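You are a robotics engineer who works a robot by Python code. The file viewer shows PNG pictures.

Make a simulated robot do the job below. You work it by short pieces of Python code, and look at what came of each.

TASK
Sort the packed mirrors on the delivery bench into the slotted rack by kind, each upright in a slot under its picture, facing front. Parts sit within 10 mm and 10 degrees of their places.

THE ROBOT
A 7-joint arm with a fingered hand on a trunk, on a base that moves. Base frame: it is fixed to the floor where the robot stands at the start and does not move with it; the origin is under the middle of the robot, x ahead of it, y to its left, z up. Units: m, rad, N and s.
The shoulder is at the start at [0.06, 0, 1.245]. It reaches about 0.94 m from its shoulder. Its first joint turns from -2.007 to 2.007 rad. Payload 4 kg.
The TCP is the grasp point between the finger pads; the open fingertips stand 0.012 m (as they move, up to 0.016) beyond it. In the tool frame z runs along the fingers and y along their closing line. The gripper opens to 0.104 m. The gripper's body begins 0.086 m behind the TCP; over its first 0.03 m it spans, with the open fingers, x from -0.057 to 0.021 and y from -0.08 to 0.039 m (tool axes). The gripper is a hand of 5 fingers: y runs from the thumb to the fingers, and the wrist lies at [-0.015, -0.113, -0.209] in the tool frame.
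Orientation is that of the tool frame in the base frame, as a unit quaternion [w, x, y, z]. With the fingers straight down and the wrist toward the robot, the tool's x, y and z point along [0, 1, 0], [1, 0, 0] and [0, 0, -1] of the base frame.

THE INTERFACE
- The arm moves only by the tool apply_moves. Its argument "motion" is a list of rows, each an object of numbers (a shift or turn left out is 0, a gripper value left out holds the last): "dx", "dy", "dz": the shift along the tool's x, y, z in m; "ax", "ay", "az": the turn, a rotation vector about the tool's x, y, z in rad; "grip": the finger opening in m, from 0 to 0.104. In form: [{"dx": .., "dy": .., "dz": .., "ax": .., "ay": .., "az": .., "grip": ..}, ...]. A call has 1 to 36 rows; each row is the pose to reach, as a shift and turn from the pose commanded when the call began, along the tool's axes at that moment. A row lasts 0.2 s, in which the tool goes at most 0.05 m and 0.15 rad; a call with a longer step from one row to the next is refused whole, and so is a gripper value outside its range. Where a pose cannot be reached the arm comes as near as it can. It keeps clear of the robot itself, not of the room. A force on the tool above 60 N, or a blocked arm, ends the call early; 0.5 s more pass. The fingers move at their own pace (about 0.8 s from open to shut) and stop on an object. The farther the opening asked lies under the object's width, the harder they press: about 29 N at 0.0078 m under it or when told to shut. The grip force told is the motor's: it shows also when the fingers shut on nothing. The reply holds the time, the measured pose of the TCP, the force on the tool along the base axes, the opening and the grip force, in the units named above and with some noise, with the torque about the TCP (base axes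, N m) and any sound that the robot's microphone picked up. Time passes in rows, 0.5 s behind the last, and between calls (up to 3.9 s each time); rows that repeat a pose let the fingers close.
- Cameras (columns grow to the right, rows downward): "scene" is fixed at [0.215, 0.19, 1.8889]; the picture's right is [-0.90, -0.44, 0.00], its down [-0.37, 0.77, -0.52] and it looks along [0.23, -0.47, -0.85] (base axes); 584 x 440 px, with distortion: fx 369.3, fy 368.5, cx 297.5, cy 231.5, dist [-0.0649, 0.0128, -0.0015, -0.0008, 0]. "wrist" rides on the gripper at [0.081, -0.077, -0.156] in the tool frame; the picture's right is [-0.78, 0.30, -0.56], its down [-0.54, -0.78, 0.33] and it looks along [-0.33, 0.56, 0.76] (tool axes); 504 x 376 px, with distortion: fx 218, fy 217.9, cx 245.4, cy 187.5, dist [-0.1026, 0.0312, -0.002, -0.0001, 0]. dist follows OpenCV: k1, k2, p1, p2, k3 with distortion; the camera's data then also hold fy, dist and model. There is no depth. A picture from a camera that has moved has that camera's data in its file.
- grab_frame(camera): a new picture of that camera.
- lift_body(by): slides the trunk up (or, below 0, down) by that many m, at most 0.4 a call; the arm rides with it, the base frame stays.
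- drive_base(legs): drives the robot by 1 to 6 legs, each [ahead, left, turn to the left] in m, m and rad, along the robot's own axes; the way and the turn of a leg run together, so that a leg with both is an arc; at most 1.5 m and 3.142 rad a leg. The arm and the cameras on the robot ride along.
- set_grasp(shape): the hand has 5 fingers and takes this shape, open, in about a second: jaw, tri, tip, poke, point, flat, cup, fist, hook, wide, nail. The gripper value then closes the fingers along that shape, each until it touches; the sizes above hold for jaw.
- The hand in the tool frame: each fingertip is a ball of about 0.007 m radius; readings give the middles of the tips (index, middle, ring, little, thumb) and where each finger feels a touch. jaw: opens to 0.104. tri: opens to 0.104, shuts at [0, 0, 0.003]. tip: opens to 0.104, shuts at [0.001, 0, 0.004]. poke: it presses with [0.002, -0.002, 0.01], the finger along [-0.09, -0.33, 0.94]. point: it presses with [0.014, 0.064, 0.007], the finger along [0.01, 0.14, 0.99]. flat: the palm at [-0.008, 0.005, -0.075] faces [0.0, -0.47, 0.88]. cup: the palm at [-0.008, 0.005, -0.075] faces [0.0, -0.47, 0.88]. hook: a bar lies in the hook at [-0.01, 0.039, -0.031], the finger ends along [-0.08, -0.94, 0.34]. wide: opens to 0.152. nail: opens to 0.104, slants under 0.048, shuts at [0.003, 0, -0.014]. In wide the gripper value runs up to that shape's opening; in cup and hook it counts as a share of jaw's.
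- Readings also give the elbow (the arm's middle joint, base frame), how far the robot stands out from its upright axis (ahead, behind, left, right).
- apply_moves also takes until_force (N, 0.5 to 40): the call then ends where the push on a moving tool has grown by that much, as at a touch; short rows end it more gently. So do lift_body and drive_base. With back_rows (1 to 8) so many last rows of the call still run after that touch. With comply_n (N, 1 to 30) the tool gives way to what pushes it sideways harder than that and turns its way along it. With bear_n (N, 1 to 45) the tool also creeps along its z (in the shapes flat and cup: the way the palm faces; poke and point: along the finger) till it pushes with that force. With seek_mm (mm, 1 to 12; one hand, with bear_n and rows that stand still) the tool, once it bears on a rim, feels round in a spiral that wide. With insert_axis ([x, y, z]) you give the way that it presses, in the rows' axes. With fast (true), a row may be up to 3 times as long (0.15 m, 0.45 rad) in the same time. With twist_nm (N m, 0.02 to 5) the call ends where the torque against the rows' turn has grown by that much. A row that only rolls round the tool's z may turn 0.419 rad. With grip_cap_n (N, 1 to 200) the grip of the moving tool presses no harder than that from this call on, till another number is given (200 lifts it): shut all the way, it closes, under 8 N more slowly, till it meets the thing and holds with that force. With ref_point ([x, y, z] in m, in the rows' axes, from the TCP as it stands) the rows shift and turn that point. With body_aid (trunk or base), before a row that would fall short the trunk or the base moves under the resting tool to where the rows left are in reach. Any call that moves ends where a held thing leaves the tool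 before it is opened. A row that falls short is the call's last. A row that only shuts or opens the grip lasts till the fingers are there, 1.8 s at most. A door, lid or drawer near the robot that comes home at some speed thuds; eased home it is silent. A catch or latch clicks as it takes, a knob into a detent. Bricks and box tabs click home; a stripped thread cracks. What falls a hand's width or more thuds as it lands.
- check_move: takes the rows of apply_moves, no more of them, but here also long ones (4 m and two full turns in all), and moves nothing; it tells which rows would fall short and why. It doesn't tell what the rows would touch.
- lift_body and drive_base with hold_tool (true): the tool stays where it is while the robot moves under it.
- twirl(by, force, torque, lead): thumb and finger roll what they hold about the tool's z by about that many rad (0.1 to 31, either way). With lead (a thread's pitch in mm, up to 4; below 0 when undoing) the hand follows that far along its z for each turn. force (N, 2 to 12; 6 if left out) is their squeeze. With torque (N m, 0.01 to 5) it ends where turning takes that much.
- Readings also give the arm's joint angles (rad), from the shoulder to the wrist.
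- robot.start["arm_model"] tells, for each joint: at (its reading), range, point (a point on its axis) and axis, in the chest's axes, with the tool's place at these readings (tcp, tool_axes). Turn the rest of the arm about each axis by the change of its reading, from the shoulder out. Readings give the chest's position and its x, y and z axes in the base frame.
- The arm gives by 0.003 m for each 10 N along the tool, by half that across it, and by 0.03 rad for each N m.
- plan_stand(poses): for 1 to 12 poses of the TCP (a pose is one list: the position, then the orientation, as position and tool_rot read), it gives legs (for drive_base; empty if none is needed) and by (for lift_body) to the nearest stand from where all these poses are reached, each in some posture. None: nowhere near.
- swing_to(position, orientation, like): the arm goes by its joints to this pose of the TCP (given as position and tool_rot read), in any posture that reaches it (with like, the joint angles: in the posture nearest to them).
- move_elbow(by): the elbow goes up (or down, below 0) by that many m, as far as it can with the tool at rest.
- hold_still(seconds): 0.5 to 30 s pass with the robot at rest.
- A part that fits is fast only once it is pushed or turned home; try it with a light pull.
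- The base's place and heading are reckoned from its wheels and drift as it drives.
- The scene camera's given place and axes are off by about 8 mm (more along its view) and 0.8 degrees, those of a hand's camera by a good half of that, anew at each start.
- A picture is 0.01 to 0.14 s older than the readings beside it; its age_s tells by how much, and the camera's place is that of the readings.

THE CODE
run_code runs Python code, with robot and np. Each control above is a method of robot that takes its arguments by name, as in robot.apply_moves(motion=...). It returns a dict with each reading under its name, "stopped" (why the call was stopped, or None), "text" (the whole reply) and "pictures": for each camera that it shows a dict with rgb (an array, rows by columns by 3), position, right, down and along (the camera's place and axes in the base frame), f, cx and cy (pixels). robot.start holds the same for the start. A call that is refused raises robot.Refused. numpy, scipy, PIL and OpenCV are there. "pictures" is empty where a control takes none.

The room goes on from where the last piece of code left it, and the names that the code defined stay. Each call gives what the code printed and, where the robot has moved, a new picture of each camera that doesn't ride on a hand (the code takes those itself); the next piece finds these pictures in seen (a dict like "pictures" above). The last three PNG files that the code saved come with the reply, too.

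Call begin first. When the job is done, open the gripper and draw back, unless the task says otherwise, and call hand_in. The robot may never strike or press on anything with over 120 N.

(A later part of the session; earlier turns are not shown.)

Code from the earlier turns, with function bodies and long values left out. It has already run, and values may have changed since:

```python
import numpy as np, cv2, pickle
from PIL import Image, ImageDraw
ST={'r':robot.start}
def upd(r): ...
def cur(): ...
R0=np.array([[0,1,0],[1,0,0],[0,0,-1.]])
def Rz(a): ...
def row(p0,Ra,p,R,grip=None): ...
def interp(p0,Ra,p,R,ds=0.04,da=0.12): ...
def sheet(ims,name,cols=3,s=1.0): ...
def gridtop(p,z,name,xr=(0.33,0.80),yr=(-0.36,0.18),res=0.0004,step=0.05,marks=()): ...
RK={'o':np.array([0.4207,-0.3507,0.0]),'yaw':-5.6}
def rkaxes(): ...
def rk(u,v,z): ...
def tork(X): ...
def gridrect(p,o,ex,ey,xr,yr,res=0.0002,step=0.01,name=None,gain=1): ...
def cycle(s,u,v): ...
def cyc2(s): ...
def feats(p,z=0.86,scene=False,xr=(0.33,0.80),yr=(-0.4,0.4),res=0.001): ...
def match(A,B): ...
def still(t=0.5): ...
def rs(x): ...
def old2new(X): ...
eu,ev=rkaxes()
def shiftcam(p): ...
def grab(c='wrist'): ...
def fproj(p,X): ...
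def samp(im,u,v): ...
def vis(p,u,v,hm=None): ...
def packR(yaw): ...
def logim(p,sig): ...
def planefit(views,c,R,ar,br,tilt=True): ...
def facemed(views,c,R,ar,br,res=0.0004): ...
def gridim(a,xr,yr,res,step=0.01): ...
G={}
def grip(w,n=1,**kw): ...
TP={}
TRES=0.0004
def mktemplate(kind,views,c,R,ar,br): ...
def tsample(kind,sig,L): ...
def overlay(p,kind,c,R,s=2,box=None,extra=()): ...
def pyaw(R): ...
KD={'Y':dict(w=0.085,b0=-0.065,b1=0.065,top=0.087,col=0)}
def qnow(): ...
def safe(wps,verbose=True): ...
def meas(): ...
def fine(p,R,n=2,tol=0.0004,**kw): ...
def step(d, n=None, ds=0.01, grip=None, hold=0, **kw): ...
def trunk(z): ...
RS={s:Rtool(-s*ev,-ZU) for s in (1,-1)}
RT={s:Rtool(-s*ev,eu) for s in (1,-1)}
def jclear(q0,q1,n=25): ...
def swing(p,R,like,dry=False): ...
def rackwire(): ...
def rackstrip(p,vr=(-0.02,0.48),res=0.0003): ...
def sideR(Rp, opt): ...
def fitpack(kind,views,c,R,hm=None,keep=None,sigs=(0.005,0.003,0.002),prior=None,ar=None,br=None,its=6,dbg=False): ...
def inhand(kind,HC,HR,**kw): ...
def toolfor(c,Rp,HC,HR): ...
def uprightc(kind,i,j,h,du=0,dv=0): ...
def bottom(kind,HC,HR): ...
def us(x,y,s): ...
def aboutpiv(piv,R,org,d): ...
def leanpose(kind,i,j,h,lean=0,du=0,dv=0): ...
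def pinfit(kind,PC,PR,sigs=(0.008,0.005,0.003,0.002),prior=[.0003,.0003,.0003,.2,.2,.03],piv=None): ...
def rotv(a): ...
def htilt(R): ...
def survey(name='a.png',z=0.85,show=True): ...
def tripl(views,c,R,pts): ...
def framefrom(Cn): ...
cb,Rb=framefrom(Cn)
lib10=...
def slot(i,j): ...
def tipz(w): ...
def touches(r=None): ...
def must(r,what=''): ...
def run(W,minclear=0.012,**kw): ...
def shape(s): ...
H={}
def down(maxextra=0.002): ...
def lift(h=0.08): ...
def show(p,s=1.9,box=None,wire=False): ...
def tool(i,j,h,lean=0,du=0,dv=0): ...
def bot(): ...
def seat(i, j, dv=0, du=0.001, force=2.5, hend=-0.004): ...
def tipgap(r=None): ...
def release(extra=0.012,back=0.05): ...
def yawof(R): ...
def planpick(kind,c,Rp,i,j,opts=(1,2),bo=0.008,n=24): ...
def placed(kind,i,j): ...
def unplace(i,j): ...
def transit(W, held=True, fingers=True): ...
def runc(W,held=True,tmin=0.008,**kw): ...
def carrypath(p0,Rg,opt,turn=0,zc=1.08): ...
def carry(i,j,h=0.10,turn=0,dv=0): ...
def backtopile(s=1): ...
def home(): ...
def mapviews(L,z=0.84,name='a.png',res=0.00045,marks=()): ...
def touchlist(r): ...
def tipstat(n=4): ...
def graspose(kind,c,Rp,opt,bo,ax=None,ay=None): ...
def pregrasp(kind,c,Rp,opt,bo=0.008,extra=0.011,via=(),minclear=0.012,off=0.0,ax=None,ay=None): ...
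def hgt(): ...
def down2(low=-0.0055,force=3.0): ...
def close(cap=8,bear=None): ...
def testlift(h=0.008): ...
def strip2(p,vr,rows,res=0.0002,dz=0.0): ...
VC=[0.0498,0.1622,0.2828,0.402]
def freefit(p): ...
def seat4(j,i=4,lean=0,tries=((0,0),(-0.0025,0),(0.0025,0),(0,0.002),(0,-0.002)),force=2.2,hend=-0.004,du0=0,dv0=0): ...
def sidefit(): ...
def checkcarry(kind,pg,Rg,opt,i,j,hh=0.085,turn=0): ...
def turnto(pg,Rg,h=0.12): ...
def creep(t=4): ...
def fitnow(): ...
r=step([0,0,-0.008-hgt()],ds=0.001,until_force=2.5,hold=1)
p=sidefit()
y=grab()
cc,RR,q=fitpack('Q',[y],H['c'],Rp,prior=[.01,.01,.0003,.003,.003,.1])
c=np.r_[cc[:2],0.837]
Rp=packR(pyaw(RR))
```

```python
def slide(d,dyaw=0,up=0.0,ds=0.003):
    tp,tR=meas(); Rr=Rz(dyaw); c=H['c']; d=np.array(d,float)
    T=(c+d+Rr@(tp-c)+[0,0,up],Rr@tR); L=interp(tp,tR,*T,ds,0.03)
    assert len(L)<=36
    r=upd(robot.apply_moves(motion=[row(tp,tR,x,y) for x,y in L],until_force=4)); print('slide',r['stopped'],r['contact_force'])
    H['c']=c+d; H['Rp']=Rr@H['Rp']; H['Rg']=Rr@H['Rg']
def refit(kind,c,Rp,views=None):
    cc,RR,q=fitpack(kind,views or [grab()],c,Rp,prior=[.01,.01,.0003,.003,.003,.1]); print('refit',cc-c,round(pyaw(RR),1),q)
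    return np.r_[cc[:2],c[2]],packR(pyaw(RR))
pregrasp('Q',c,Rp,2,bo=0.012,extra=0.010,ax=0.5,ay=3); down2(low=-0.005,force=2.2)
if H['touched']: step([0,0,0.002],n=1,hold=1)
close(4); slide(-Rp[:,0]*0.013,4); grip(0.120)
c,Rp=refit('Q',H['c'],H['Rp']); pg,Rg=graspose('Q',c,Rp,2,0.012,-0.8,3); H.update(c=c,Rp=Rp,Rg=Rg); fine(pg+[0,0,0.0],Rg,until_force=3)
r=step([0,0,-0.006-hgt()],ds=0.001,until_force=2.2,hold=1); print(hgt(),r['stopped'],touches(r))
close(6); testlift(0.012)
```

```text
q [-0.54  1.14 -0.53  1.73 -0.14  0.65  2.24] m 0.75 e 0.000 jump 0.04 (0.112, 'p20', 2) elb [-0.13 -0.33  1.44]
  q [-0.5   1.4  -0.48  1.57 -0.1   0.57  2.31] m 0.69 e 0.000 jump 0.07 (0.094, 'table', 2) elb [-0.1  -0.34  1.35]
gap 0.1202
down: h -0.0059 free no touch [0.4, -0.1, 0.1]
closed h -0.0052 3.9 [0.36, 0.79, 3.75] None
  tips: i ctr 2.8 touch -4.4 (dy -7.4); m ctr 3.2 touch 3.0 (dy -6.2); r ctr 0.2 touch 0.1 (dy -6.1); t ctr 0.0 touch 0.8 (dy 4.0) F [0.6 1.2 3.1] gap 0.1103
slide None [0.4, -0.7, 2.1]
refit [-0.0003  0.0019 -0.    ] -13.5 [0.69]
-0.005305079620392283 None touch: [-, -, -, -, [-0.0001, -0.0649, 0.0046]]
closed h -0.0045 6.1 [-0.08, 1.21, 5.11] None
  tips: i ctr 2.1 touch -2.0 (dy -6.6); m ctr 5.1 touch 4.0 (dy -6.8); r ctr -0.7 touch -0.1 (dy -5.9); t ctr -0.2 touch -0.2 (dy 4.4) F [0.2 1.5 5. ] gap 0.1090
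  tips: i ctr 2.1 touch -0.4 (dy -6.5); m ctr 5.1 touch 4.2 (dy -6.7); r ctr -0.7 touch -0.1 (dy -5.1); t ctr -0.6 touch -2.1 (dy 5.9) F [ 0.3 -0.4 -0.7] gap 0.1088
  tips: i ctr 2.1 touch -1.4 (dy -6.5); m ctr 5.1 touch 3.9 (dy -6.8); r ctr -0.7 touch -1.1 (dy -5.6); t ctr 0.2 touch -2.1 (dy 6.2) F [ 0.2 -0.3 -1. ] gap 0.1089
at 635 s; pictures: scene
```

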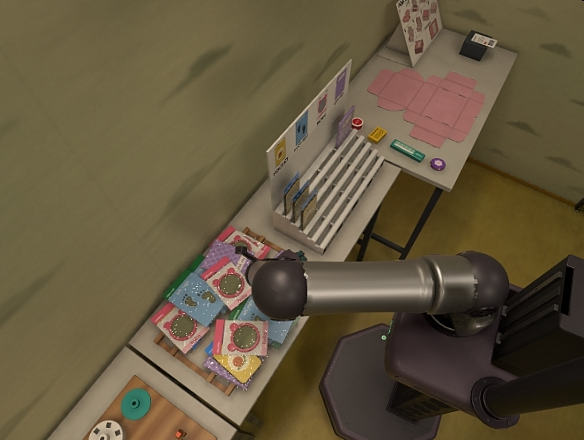

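```python
def lift(h=0.04):
    must(step([0,0,h],ds=0.012,hold=1),'lift'); H['HC0']=H['HC'].copy(); H['HR0']=H['HR'].copy(); p=sidefit(); print(touches(),ST['r']['contact_force']); return p
def carrypath(p0,Rg,opt,turn=0,zc=1.08):
    s=1 if opt==1 else -1; y0=yawof(Rg); y1=yawof(RS[s]); d=(y1-y0+180)%360-180
    if turn: d=d-360*np.sign(d)
    mid=rk(0.0,-0.22,1.04); W=[(np.r_[p0[:2],0.97],Rg)]
    if abs(d)>60:
        n=int(np.ceil(abs(d)/80)); W+=[(mid,Rz(y0)@R0)]+[(mid,Rz(y0+d*(k+1)/n)@R0) for k in range(n)]
    elif tork(p0)[1]<-0.2 or tork(p0)[0]>0.08: W+=[(mid,RS[s])]
    return W+[(rk(-0.02,-0.12,zc),RS[s]),(rk(-0.03,0.16,zc),RS[s]),(rk(-0.02,0.16,zc-0.02),RT[s])]
def carry(i,j,h=0.08,turn=0,dv=0):
    tp,tR=cur(); T=tool(i,j,h,0,-0.008,dv)
    W=carrypath(tp,tR,H['opt'],turn)
    if j!=1: W+=[(rk(-0.02,VC[j]+dv,max(1.06,T[0][2])),W[-1][1])]
    W+=[T]
    runc(W,ds=0.036,da=0.11); still(); p=sidefit(); tipstat(2); return p
p=lift(); p2=carry(3,3); sheet([show(p),show(p2,wire=True)],'a.png',2)
```

```text
inhand [-0.0117  0.     -0.0052] -> [-0.0111 -0.0015 -0.0036] rot [-0.3  0.1 -0.1] [0.68]
touch: [[0.0052, 0.0529, -0.0004], [-0.0108, 0.0534, 0.0038], [-0.0277, 0.053, -0.0014], -, [0.001, -0.0569, -0.0022]] [0.3, 0.6, -0.9]
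inhand [-0.0117  0.     -0.0052] -> [-0.0112 -0.0008 -0.0054] rot [-8.5  0.2 -0.5] [0.68]
  tips: i ctr 3.5 touch 0.8 (dy -6.1); m ctr 4.5 touch 5.2 (dy -5.9); r ctr 1.1 touch 0.6 (dy -4.5); t ctr 0.4 touch -0.2 (dy 5.7) F [-0.8  0.  -1.1] gap 0.1072
at 647 s; pictures: scene, a.png
```

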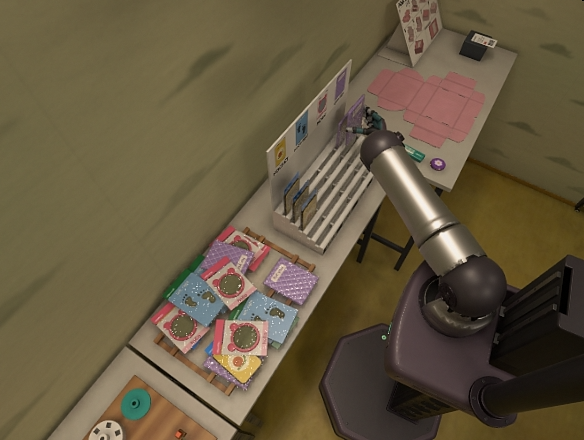

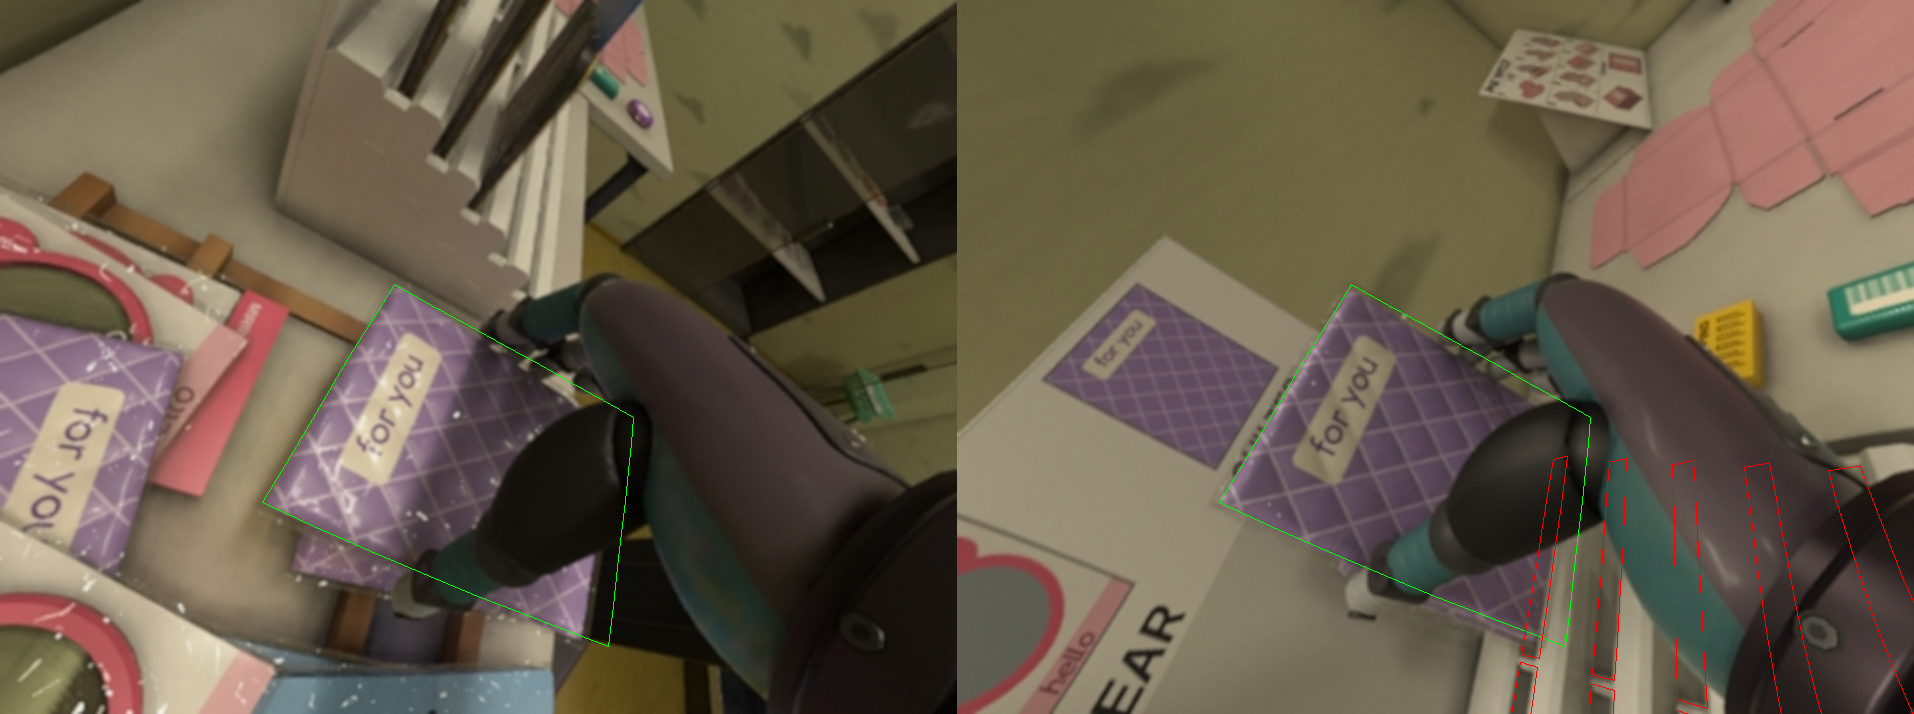

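```python
for x in (p,p2):
    for br in ((0.0,0.071),(-0.03,0.071),(-0.06,0.071)):
        tp,tR=x['tp'],x['tR']; cc,RR,q=fitpack('Q',[x],tp+tR@H['HC0'],tR@H['HR0'],prior=[.002,.002,.002,.08,.015,.02],sigs=(0.0025,0.0015),br=br,ar=(-0.05,0.05))
        print(br,tR.T@(cc-tp),np.degrees(cv2.Rodrigues(H['HR0'].T@tR.T@RR)[0].ravel()).round(1),q)
sheet([overlay(x,'Q',x['tp']+x['tR']@(H['HC0']+[0,-0.001,0.002]),x['tR']@H['HR0'],4,(120,130,350,360)) for x in (p,p2)],'a.png',2)
```

```text
(0.0, 0.071) [-0.0115 -0.001  -0.0032] [-0.7  0.  -0.2] [0.71]
(-0.03, 0.071) [-0.0115 -0.0008 -0.0031] [-0.7 -0.  -0.1] [0.71]
(-0.06, 0.071) [-0.0115 -0.0009 -0.003 ] [-0.3 -0.1 -0.1] [0.72]
(0.0, 0.071) [-0.0113 -0.0012 -0.0038] [-4.6  0.  -0.6] [0.75]
(-0.03, 0.071) [-0.0113 -0.0012 -0.0041] [-5.3 -0.  -0.6] [0.75]
(-0.06, 0.071) [-0.0114 -0.0011 -0.0031] [-3.8 -0.3 -0.5] [0.75]
at 647 s; pictures: a.png
```

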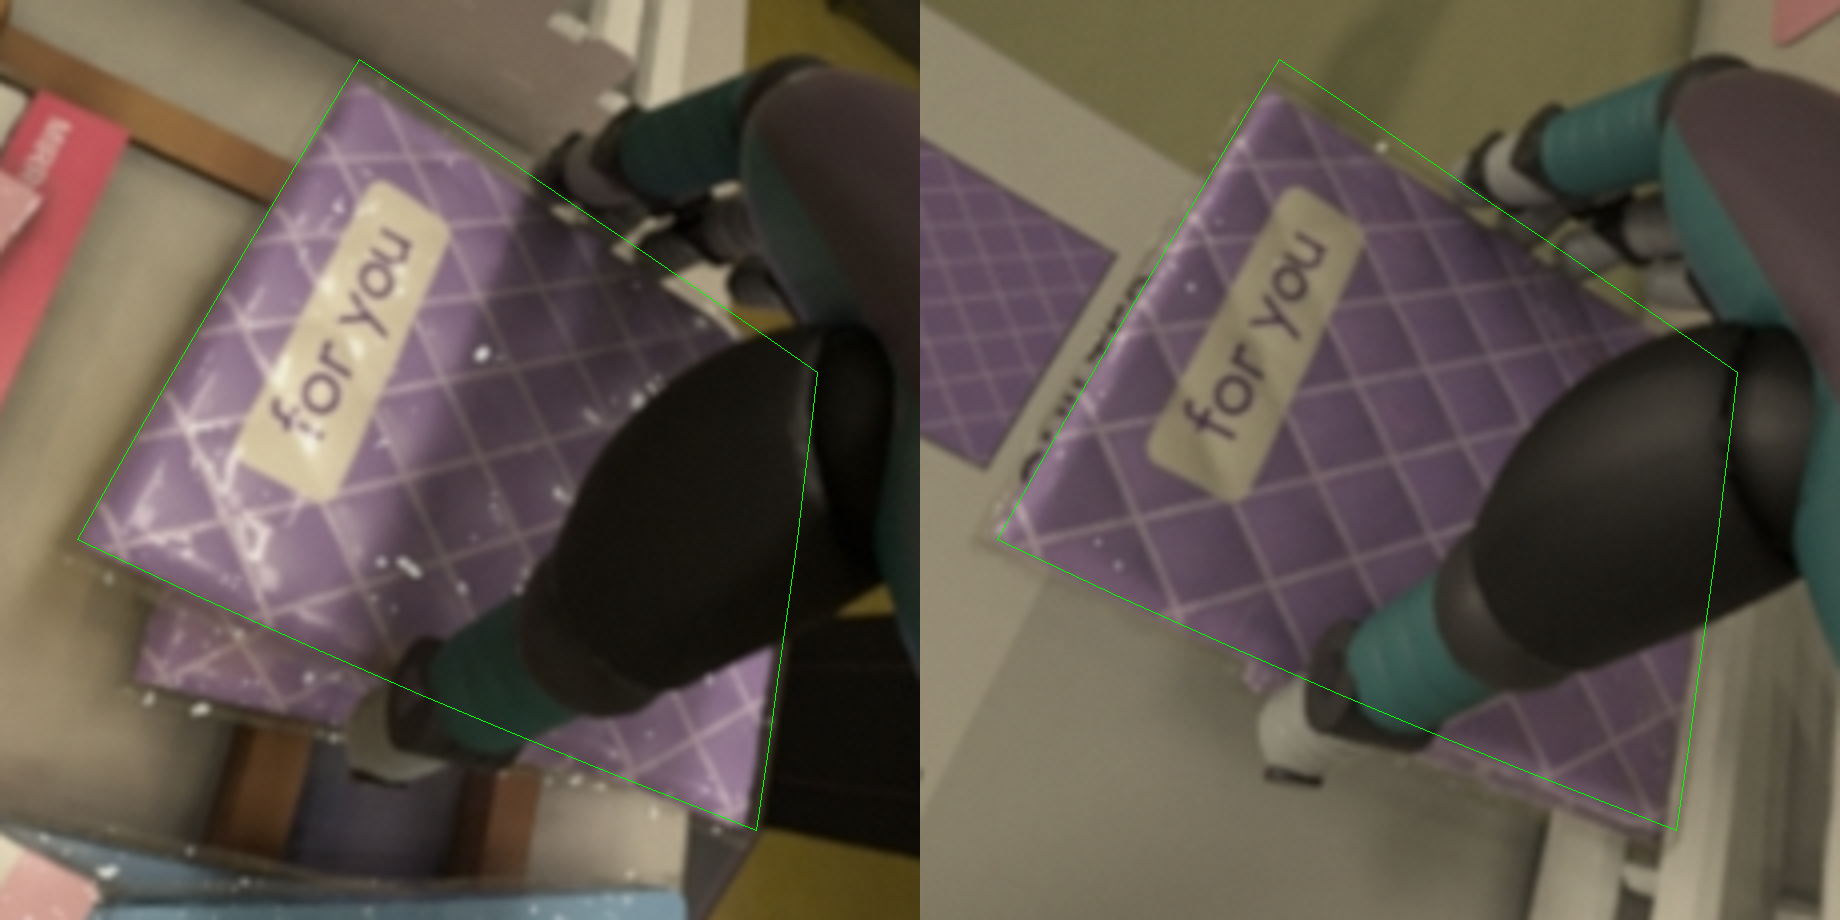

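```python
INH={'Q':dict(ar=(-0.05,0.05),br=(-0.06,0.071),sigs=(0.0025,0.0015))}
def sidefit():
    p=grab(); tp,tR=p['tp'],p['tR']; kw=dict(sigs=(0.004,0.0025,0.0015)); kw.update(INH.get(H['kind'],{}))
    cc,RR,q=fitpack(H['kind'],[p],tp+tR@H['HC0'],tR@H['HR0'],prior=[.002,.002,.0015,.08,.015,.02],**kw)
    H['HC'],H['HR']=tR.T@(cc-tp),tR.T@RR
    print('inhand',H['HC0'],'->',H['HC'],'rot',np.degrees(cv2.Rodrigues(H['HR0'].T@H['HR'])[0].ravel()).round(1),q); return p
p=sidefit(); z=seat(3,3); show(grab(),wire=True).save('a.png')
```

```text
inhand [-0.0117  0.     -0.0052] -> [-0.0118 -0.0014 -0.0034] rot [-4.5 -0.1 -0.3] [0.75]
at mouth [0.0006 0.0016 0.0404]
seat [0.0008 0.0025 0.0059] stopped [-2.17, 0.02, -2.12] touch: [[0.0059, 0.0526, 0.0023], [-0.0113, 0.0524, 0.0042], [-0.0278, 0.0535, 0.0016], -, [-0.001, -0.0568, -0.0003]]
at 659 s; pictures: scene, a.png
```

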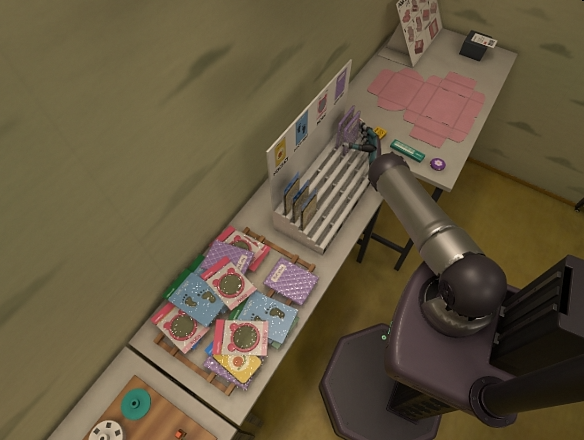

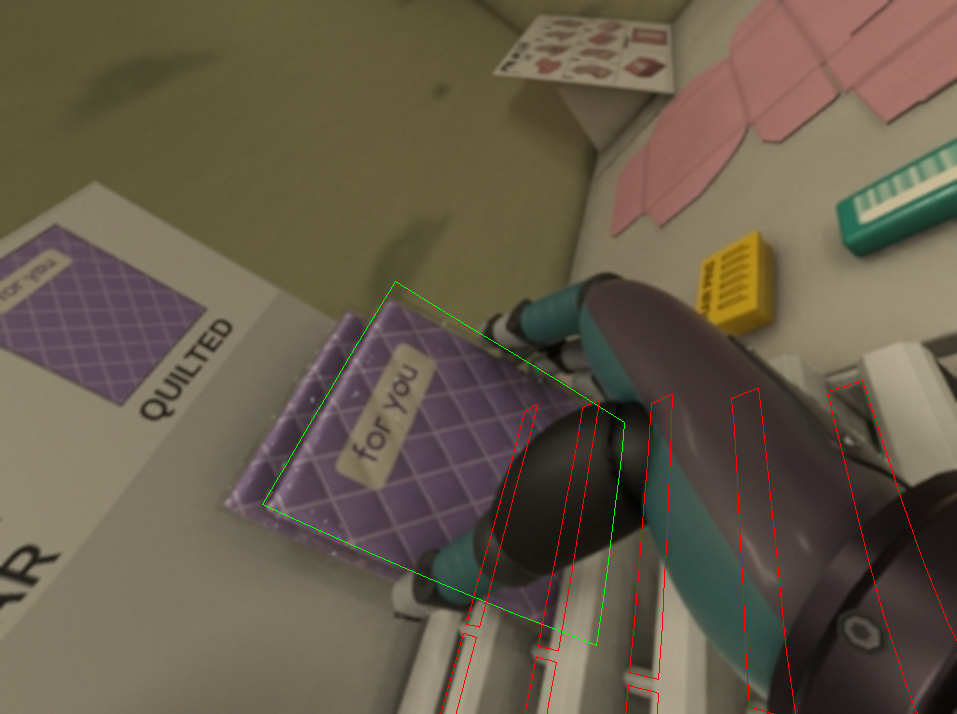

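```python
def settle(i,j,n=4):
    for k in range(n):
        F=np.array(still(0.7)['mean force']); fu,fv=F@eu,F@ev; b=bot()-slot(i,j); print(' settle',b,F)
        if abs(fu)>0.8 or abs(fv)>1.2: step(eu*np.clip(fu*0.0012,-0.003,0.003)+ev*np.clip(fv*0.0005,-0.0015,0.0015),n=2)
        elif b[2]<0.0025 or (k>0 and F[2]>0.3): break
        r=step([0,0,min(-0.001,-0.003-b[2])],ds=0.0012,until_force=2.3)
    b=bot()-slot(i,j); print('settled',b); return b[2]
z=settle(3,3)
if abs(z)<0.004:
    release(); placed('Q',3,3); still(); a=grab(); home(); SVW=survey()
    sheet([overlay(a,'Q',*leanpose('Q',3,3,0),1.9),overlay(SVW[1],None,0,0,1.9)],'a.png',2)
```

```text
settle [0.001  0.0028 0.0065] [-2.22 -0.1  -2.27]
 settle [-0.0001  0.001   0.0024] [-0.13  0.34  1.31]
settled [-0.0001  0.001   0.0024]
open 0.122 no touch
home q [-0.717  0.86  -1.072  2.079 -1.573 -1.325  0.703]
q [-0.915  1.335 -1.155  1.175 -1.927 -1.239  1.662]
at 687 s; pictures: scene, a.png
```

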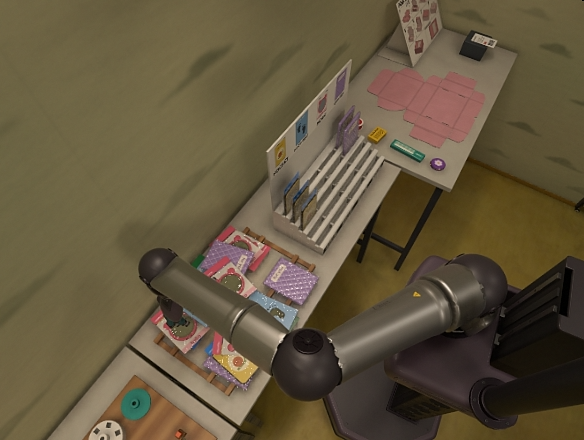

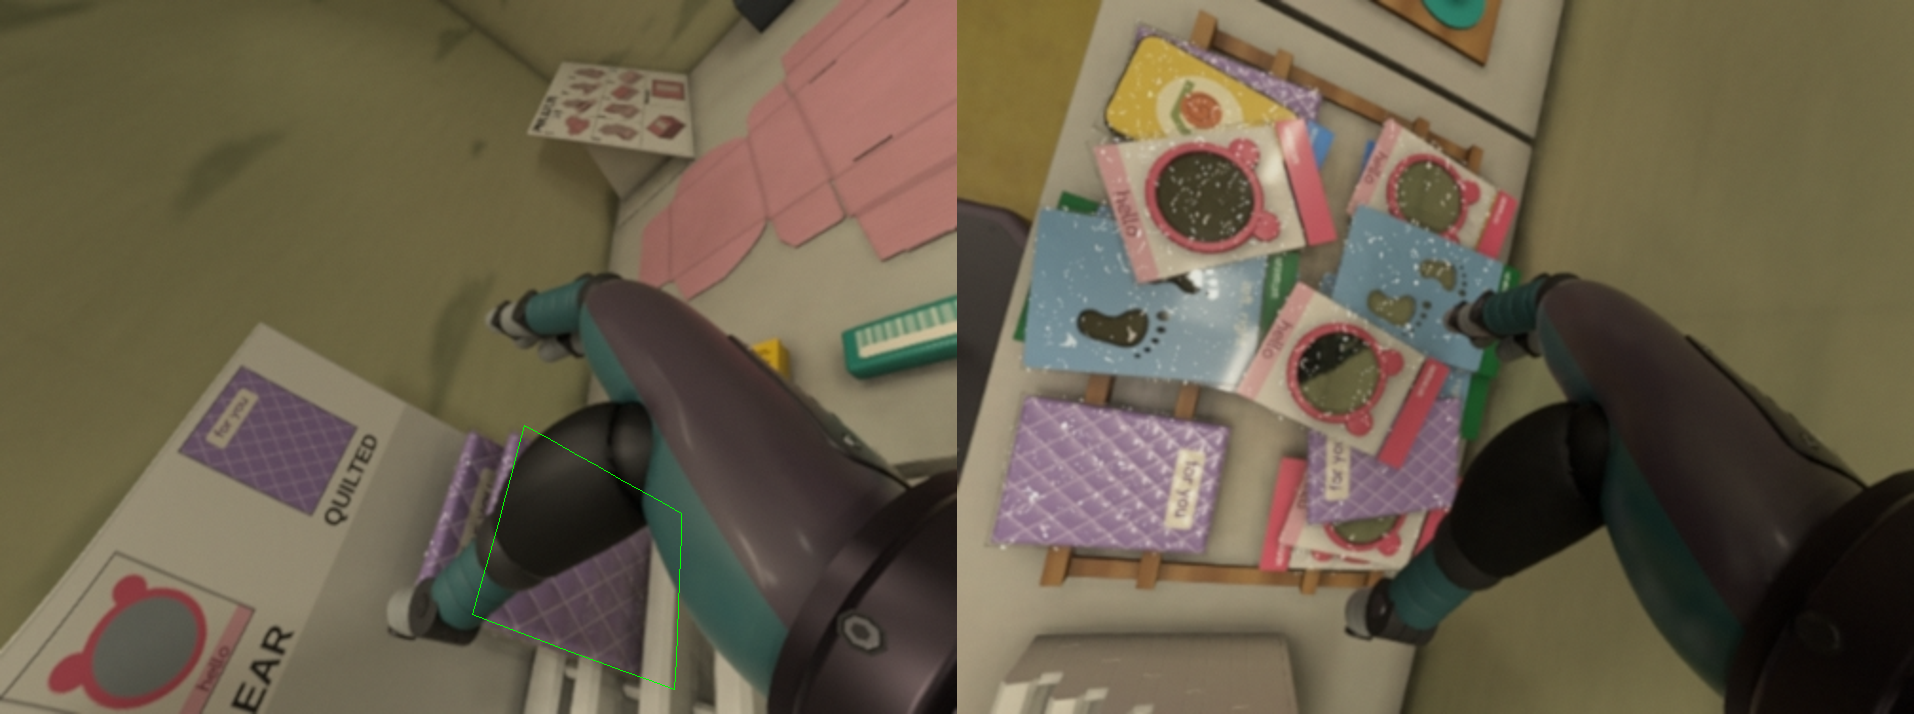

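```python
cc,RR,q=fitpack('Q',SVW,np.array([0.447,-0.214,0.829]),packR(-6)); print(cc,RR[:,2],pyaw(RR),q); G['Q4']=(cc,RR)
def footprint(kind,c,Rp,opt,bo,extra=0.010):
    pg,Rg=graspose(kind,c,Rp,opt,bo); w=KD[kind]['w']/2+extra/2+0.007
    T=[(0.009,w),(-0.009,w),(0,-w)] if kind=='Y' else [(0.006,w),(-0.011,w),(-0.027,w),(0,-w)]
    return [pg+Rg@[x,y,0] for x,y in T]
def rkmap(p,z,name,ur=(-0.1,0.33),vr=(-0.56,0.0),res=0.0004,balls=(),outl=(),step=0.02):
    im=gridrect(p,rk(0,0,z),ev,eu,vr,ur,res,step); d=ImageDraw.Draw(im)
    f=lambda X:((tork(X)[1]-vr[0])/res,(ur[1]-tork(X)[0])/res)
    for X in balls:
        u,v=f(X); r=0.0075/res; d.ellipse([u-r,v-r,u+r,v+r],outline=(255,255,0))
    for kind,c,R in outl:
        k=KD[kind]; d.line([f(c+R@[a*k['w']/2,b,0]) for a,b in [(-1,k['b0']),(1,k['b0']),(1,k['top']),(-1,k['top']),(-1,k['b0'])]],fill=(0,255,0))
    if name: im.save(name)
    return im
rkmap(SVW[1],0.821,'a.png',(-0.1,0.12),(-0.26,-0.02),0.0003,footprint('Q',cc,RR,2,0.012),[('Q',cc,RR)],0.01)
```

```text
[ 0.4465 -0.2129  0.8257] [ 0.0061 -0.0237  0.9997] -4.330028533967919 [0.7  0.7  0.74]
at 687 s; pictures: a.png
```

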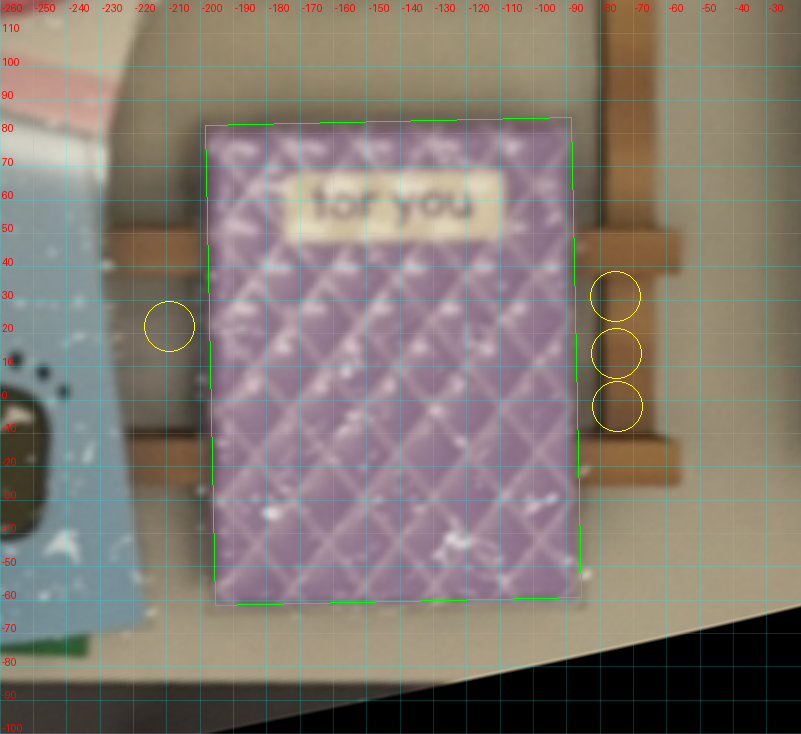

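```python
c=np.r_[cc[:2],0.828]; Rp=packR(pyaw(RR)); pg,Rg=graspose('Q',c,Rp,2,0.0115,-0.8,3)
turnto(pg,Rg); checkcarry('Q',pg,Rg,2,2,3)
pregrasp('Q',c,Rp,2,bo=0.0115,extra=0.010,ax=-0.8,ay=3); down2(low=-0.0075,force=2.3)
if H['touched']: step([0,0,0.003],n=1,hold=1)
close(6); testlift(0.012)
```

```text
swing q [-0.88  0.69 -0.55  1.89 -0.28  0.97  2.23] 0.0 ((0.185, 'board', 2), np.float64(1.07), np.float64(0.114))
swing q [-0.88  0.69 -0.55  1.89 -0.28  0.97  2.23] 0.0 ((0.185, 'board', 2), np.float64(1.07), np.float64(0.114))
t 692.5 pos [0.4247, -0.1121, 1.0798] F [0.2, -0.5, 0.5] w 0.1181 gf 0.1 q [-0.895, 0.698, -0.574, 1.887, -0.26, 0.963, 2.215] stop None
q [-0.653  1.068 -0.559  1.852 -0.272  0.538  2.218]
carry: every row is in reach margin 0.18 clear [(0.028, 'w1', 2)]
  q [-0.65  1.12 -0.55  1.83 -0.26  0.51  2.24] m 0.76 e 0.000 jump 0.05 (0.134, 'p20', 2) elb [-0.16 -0.36  1.43]
  q [-0.62  1.4  -0.5   1.67 -0.22  0.43  2.33] m 0.67 e 0.000 jump 0.07 (0.085, 'table', 2) elb [-0.13 -0.37  1.34]
gap 0.1198
down: h -0.0055 free no touch [-0.2, 0.2, 1.0]
closed h -0.0053 5.9 [-0.29, 0.53, 0.7] None
  tips: i ctr 3.2 touch -3.4 (dy -6.2); m ctr 3.8 touch 4.3 (dy -5.5); r ctr 0.4 touch 0.1 (dy -5.9); t ctr -1.2 touch -5.0 (dy 5.5) F [-0.2 -0.2  0.1] gap 0.1083
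  tips: i ctr 3.4 touch -4.0 (dy -8.0); m ctr 3.8 touch 4.1 (dy -5.2); r ctr 0.4 touch -0.3 (dy -5.5); t ctr -1.4 touch -4.8 (dy 6.3) F [-0.   0.  -1.3] gap 0.1090
  tips: i ctr 3.4 touch -3.6 (dy -7.9); m ctr 3.8 touch 3.9 (dy -5.6); r ctr 0.3 touch -0.1 (dy -5.5); t ctr -1.4 touch -4.5 (dy 6.2) F [ 0.  -0.5 -1.3] gap 0.1090
at 713 s; pictures: scene
```

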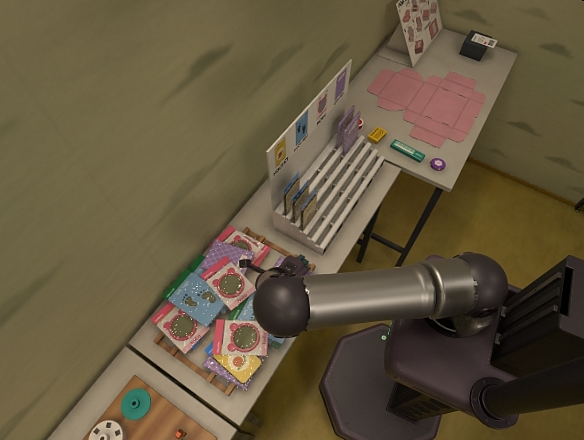

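```python
p=lift(); p2=carry(2,3); z=seat(2,3,dv=-0.0005)
if abs(z)>0.003: z=settle(2,3)
sheet([show(p2,wire=True),show(grab(),wire=True)],'a.png',2,0.8)
```

```text
inhand [-0.0109  0.     -0.0075] -> [-0.0127 -0.0039 -0.0066] rot [-0.4  0.2 -0. ] [0.71]
touch: [[0.0059, 0.0499, -0.0039], [-0.0115, 0.05, 0.0036], [-0.0262, 0.0506, -0.0005], -, [-0.0004, -0.0605, -0.0057]] [0.8, -0.4, -1.2]
inhand [-0.0109  0.     -0.0075] -> [-0.0132 -0.0033 -0.0063] rot [-1.7  0.1  0.3] [0.75]
  tips: i ctr 2.8 touch -3.6 (dy -7.3); m ctr 4.3 touch 3.9 (dy -5.7); r ctr 0.4 touch -0.2 (dy -5.5); t ctr -2.2 touch -5.0 (dy 5.4) F [-0.1 -0.7 -0.8] gap 0.1077
at mouth [ 0.0011 -0.0014  0.039 ]
seat [-0.0001  0.0006  0.0024] stopped [-1.21, 0.51, 0.88] touch: [[0.0059, 0.0512, -0.0021], [-0.0099, 0.0503, 0.0039], [-0.0267, 0.0509, 0.0003], [-0.0488, 0.046, -0.0282], [0.0012, -0.0593, -0.0036]]
at 738 s; pictures: scene, a.png
```

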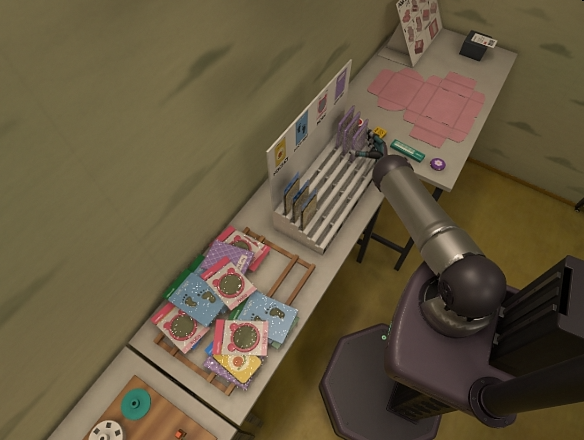

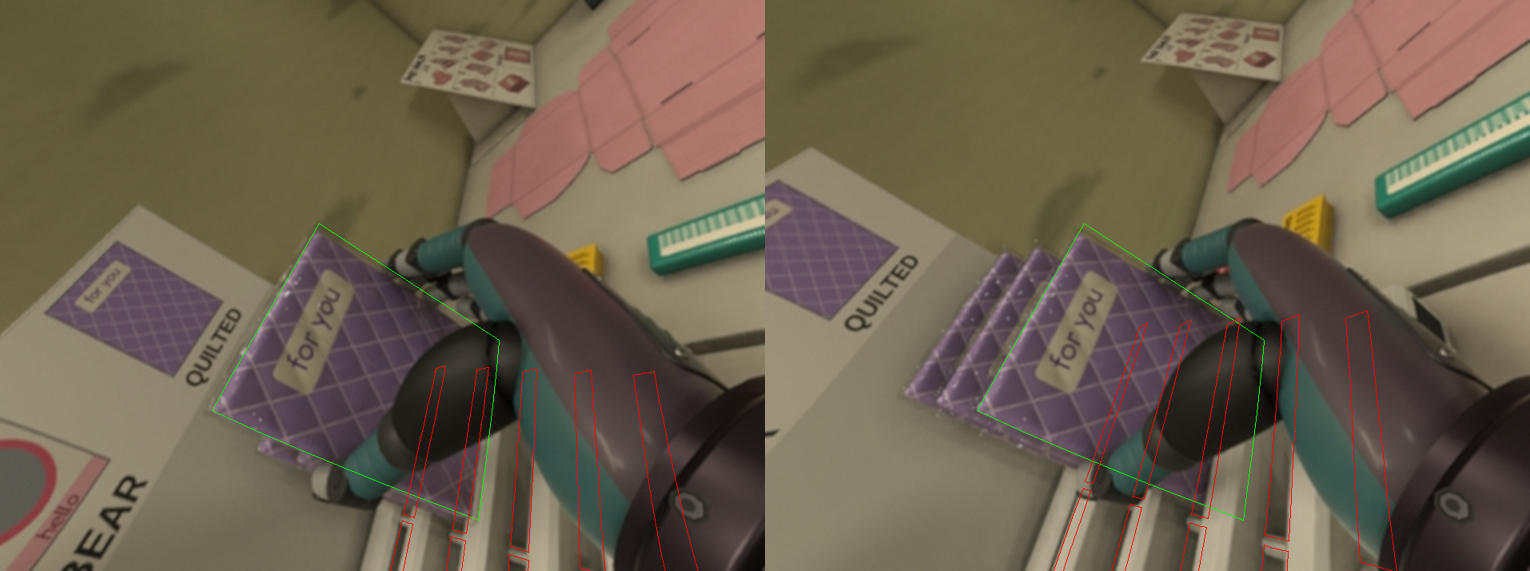

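```python
release(); placed('Q',2,3); home(); SVW=survey()
cc,RR,q=fitpack('B',SVW,*G['B2']); print(cc,RR[:,2],pyaw(RR),q); G['B2']=(np.r_[cc[:2],0.854],packR(pyaw(RR)))
cc,RR,q=fitpack('B',SVW,np.array([0.483,0.01,0.846]),packR(26)); print(cc,RR[:,2],pyaw(RR),q); G['B1']=(np.r_[cc[:2],0.846],packR(pyaw(RR)))
rkmap(SVW[1],0.843,'a.png',(-0.1,0.33),(-0.54,-0.02),0.00045,footprint('B',*G['B2'],2,-0.018)+footprint('B',*G['B1'],2,0.01),[('B',*G['B2']),('B',*G['B1'])])
```

```text
open 0.1214 no touch
home q [-0.686  0.798 -1.025  2.075 -1.623 -1.265  0.721]
q [-0.908  1.297 -1.115  1.187 -1.977 -1.211  1.67 ]
[ 0.599  -0.1049  0.855 ] [ 0.0002 -0.0089  1.    ] -20.237029096645433 [0.73 0.82 0.84]
[0.4794 0.0138 0.8465] [-0.0035  0.003   1.    ] 25.962446480170737 [0.67 0.66 0.66]
at 761 s; pictures: scene, a.png
```

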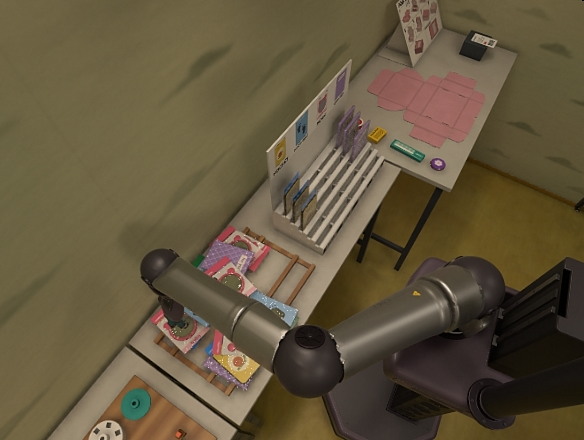

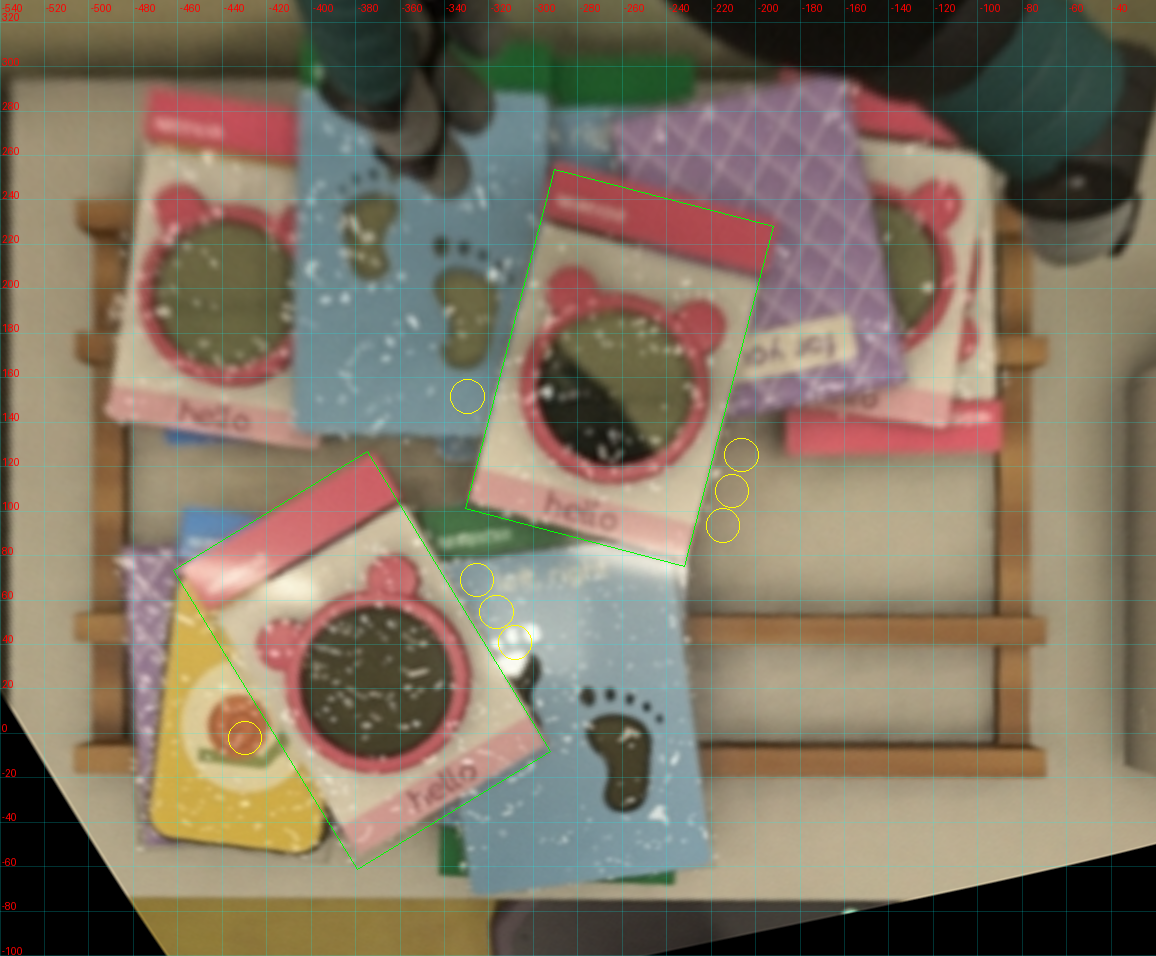

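```python
c,Rp=G['B2']; pg,Rg=graspose('B',c,Rp,2,-0.012,0.8,3)
turnto(pg,Rg)
pregrasp('B',c,Rp,2,bo=-0.012,extra=0.010,ax=0.8,ay=3); down2(low=-0.0065,force=2.3); tipstat(2)
if H['touched']: step([0,0,0.001],n=1,hold=1)
close(5); testlift(0.008)
```

```text
swing q [-0.82  0.72 -0.55  1.79 -0.15  1.14  2.34] 0.0 ((0.166, 'board', 2), np.float64(1.074), np.float64(0.136))
swing q [-0.82  0.72 -0.55  1.79 -0.15  1.14  2.34] 0.0 ((0.166, 'board', 2), np.float64(1.074), np.float64(0.136))
t 766.9 pos [0.425, -0.1124, 1.0803] F [-0.3, -0.3, 0.0] w 0.1215 gf 0.1 q [-0.838, 0.728, -0.569, 1.785, -0.136, 1.143, 2.323] stop None
q [-0.588  1.22  -0.506  1.138 -0.042  1.208  2.272]
  q [-0.58  1.27 -0.5   1.11 -0.03  1.2   2.29] m 0.72 e 0.000 jump 0.05 (0.069, 'wall', 0) elb [-0.13 -0.35  1.38]
  q [-0.54  1.49 -0.47  0.96 -0.01  1.13  2.35] m 0.65 e 0.000 jump 0.06 (0.069, 'wall', 0) elb [-0.11 -0.35  1.3 ]
gap 0.1117
down: h -0.0039 touched touch: [-, -, -, -, [-0.0002, -0.0643, 0.0058]] [-0.4, -0.6, 1.8]
  tips: t ctr -0.9 touch 5.6 (dy -0.6) F [-0.4 -0.2  1.1] gap 0.1115
closed h -0.0030 4.8 [0.0, 0.23, 2.33] None
  tips: i ctr 3.7 touch -3.1 (dy -7.4); m ctr 4.6 touch 4.0 (dy -6.1); r ctr -0.5 touch -0.2 (dy -6.6); t ctr 1.9 touch 1.2 (dy 4.7) F [0.1 0.2 2.8] gap 0.1013
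  tips: i ctr 3.4 touch -1.2 (dy -6.9); m ctr 4.2 touch 4.2 (dy -5.0); r ctr 0.0 touch 0.1 (dy -5.1); t ctr 1.3 touch -0.9 (dy 6.7) F [-0.4 -0.4 -0.5] gap 0.1010
  tips: i ctr 3.4 touch -1.4 (dy -7.3); m ctr 4.5 touch 4.4 (dy -6.0); r ctr 0.0 touch 0.2 (dy -5.9); t ctr 1.0 touch -0.4 (dy 6.0) F [-0.3 -0.  -0.4] gap 0.1009
at 789 s; pictures: scene
```

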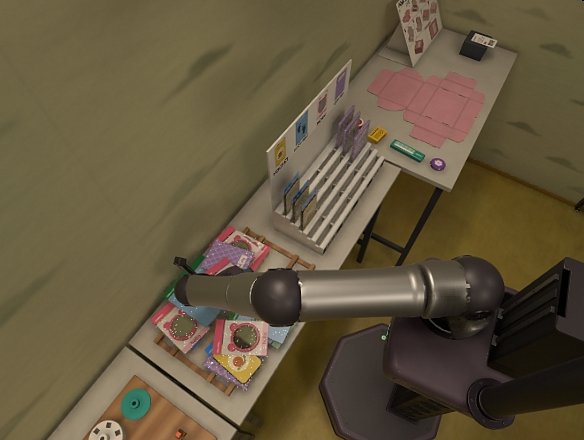

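```python
def stage(u=0.008,v=-0.143,yaw=None,zface=0.829,ds=0.012,via=()):
    yaw=RK['yaw'] if yaw is None else yaw
    tp,tR=meas(); hnow=(tp+tR@H['HC'])[2]; c=rk(u,v,hnow); Rp=packR(yaw)
    W=[toolfor(rk(a,b,hnow),packR(y),H['HC'],H['HR']) for a,b,y in via]+[toolfor(c,Rp,H['HC'],H['HR'])]
    run(W,0.004,ds=ds,da=0.06,until_force=4); fine(*W[-1],n=1,until_force=4)
    r=step([0,0,zface-hnow-0.002],ds=0.002,until_force=2.0); tp,tR=meas(); print('set down at face z %.4f'%(tp+tR@H['HC'])[2],r['stopped'] is not None,touches(r))
    grip(KD[H['kind']]['w']+0.012); must(step([0,0,0.035],ds=0.01)); c=np.r_[c[:2],zface]
    return refit(H['kind'],c,Rp)
c,Rp=stage(); G['S']=(c,Rp)
pg,Rg=graspose('B',c,Rp,2,0.016,-0.8,3); checkcarry('B',pg,Rg,2,0,1,0.083)
rkmap(grab(),0.821,'a.png',(-0.1,0.12),(-0.26,-0.02),0.0004,footprint('B',c,Rp,2,0.016),[('B',c,Rp)],0.01); print(tork(c))
```

```text
set down at face z 0.8352 True touch: [[0.0061, 0.0487, -0.0003], [-0.0122, 0.0497, 0.0055], [-0.0264, 0.0482, 0.0004], -, [0.001, -0.0529, -0.0009]]
refit [-0.0014  0.005  -0.0001] -5.4 [0.64]
carry: every row is in reach margin 0.18 clear []
[ 0.0061 -0.1478  0.829 ]
at 804 s; pictures: scene, a.png
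```

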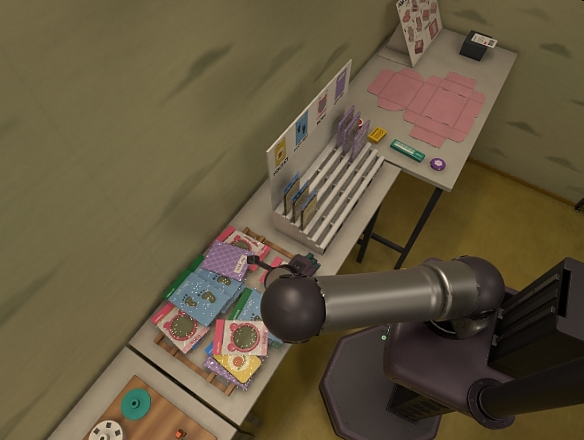

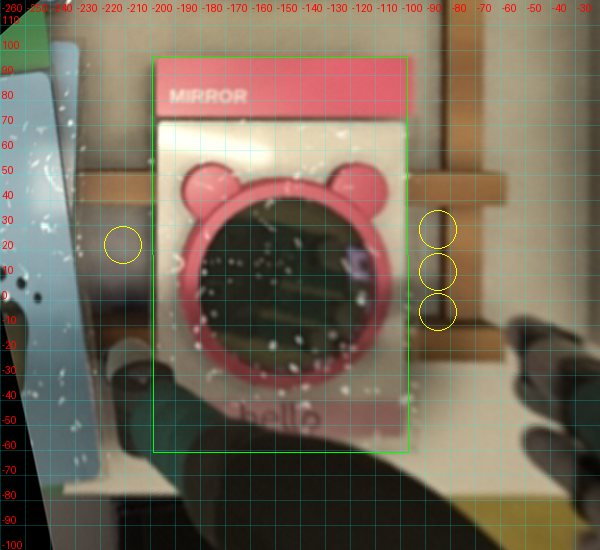

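```python
def Bdepth(A,B):
    d=np.full(A.shape,-0.0075); d[(np.hypot(A,B-0.001)<0.0435)|(np.hypot(np.abs(A)-0.029,B-0.037)<0.013)]=-0.0035; d[B>0.0665]=-0.0040; return d
lib10=lib10.replace("0*A+t.get('tn',0)","(t['tn'](A,B) if callable(t.get('tn')) else 0*A+t.get('tn',0))"); open('lib10.py','w').write(lib10); exec(lib10)
def mktemplate3(kind,vp,ar,br,depth):
    A,B=np.meshgrid(np.arange(*ar,TRES),np.arange(br[1],br[0],-TRES)); L=np.stack([A,B,depth(A,B)],-1); S=[]
    for p,c,R in vp:
        u,v=fproj(p,c+L@R.T); im=cv2.remap(p['rgb'],u.astype(np.float32),v.astype(np.float32),cv2.INTER_CUBIC).astype(np.float32); ok=vis(p,u,v); im[~ok]=np.nan
        S.append(im)
    import warnings
    with warnings.catch_warnings():
        warnings.simplefilter('ignore'); m=np.nanmedian(np.array(S),0)
        S=[s*np.nanmedian(m/(s+1),axis=(0,1)) for s in S]; m=np.nanmedian(np.array(S),0)
    TP.setdefault(kind,{}).update(im=np.clip(np.nan_to_num(m),0,255).astype(np.uint8),ar=ar,br=br,tn=depth)
x=grab(); c=rk(0.0078,-0.148,0.829)
mktemplate3('B',[(p,cb+Rb[:,2]*0.0075,Rb) for p in SVW]+[(x,c,Rp)],(-.07,.07),(-.08,.1),Bdepth)
TP['B'].update(far=(-.0525,.0525),fbr=(-.066,.088))
print(fitpack('B',[x],c,Rp)[0]-c, fitpack('B',SVW,cb+Rb[:,2]*0.0075,Rb)[0]-cb-Rb[:,2]*0.0075)
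Image.fromarray(TP['B']['im']).save('a.png')
pregrasp('B',c,Rp,2,bo=0.016,extra=0.010,ax=-0.8,ay=3); down2(low=-0.006,force=2.3)
if H['touched']: step([0,0,0.003],n=1,hold=1)
close(6); testlift(0.012)
```

```text
[-0.0001 -0.0001 -0.0027] [0.     0.0001 0.0005]
  q [-0.69  1.12 -0.59  1.82 -0.16  0.55  2.17] m 0.79 e 0.000 jump 0.06 (0.139, 'p20', 2) elb [-0.17 -0.37  1.43]
  q [-0.65  1.39 -0.53  1.66 -0.12  0.46  2.26] m 0.75 e 0.000 jump 0.07 (0.086, 'table', 2) elb [-0.14 -0.38  1.34]
gap 0.1122
down: h -0.0058 free no touch [0.4, 0.7, -1.0]
closed h -0.0059 6.5 [0.18, -0.7, 2.07] None
  tips: i ctr 3.6 touch -2.2 (dy -6.9); m ctr 4.3 touch 3.9 (dy -5.3); r ctr -0.7 touch -0.1 (dy -5.5); t ctr 1.7 touch -4.1 (dy 7.4) F [ 0.  -0.5  1.8] gap 0.1009
  tips: i ctr 3.6 touch -1.0 (dy -6.9); m ctr 4.3 touch 3.3 (dy -5.6); r ctr -0.1 touch -0.1 (dy -6.0); t ctr 1.7 touch -3.9 (dy 7.3) F [ 0.2  0.1 -0.4] gap 0.1009
  tips: i ctr 3.6 touch -1.0 (dy -7.2); m ctr 4.3 touch 4.0 (dy -4.2); r ctr 2.3 touch 0.3 (dy -6.5); t ctr 1.7 touch -4.1 (dy 7.6) F [ 0.1  0.  -0.3] gap 0.1009
at 822 s; pictures: scene, a.png
```

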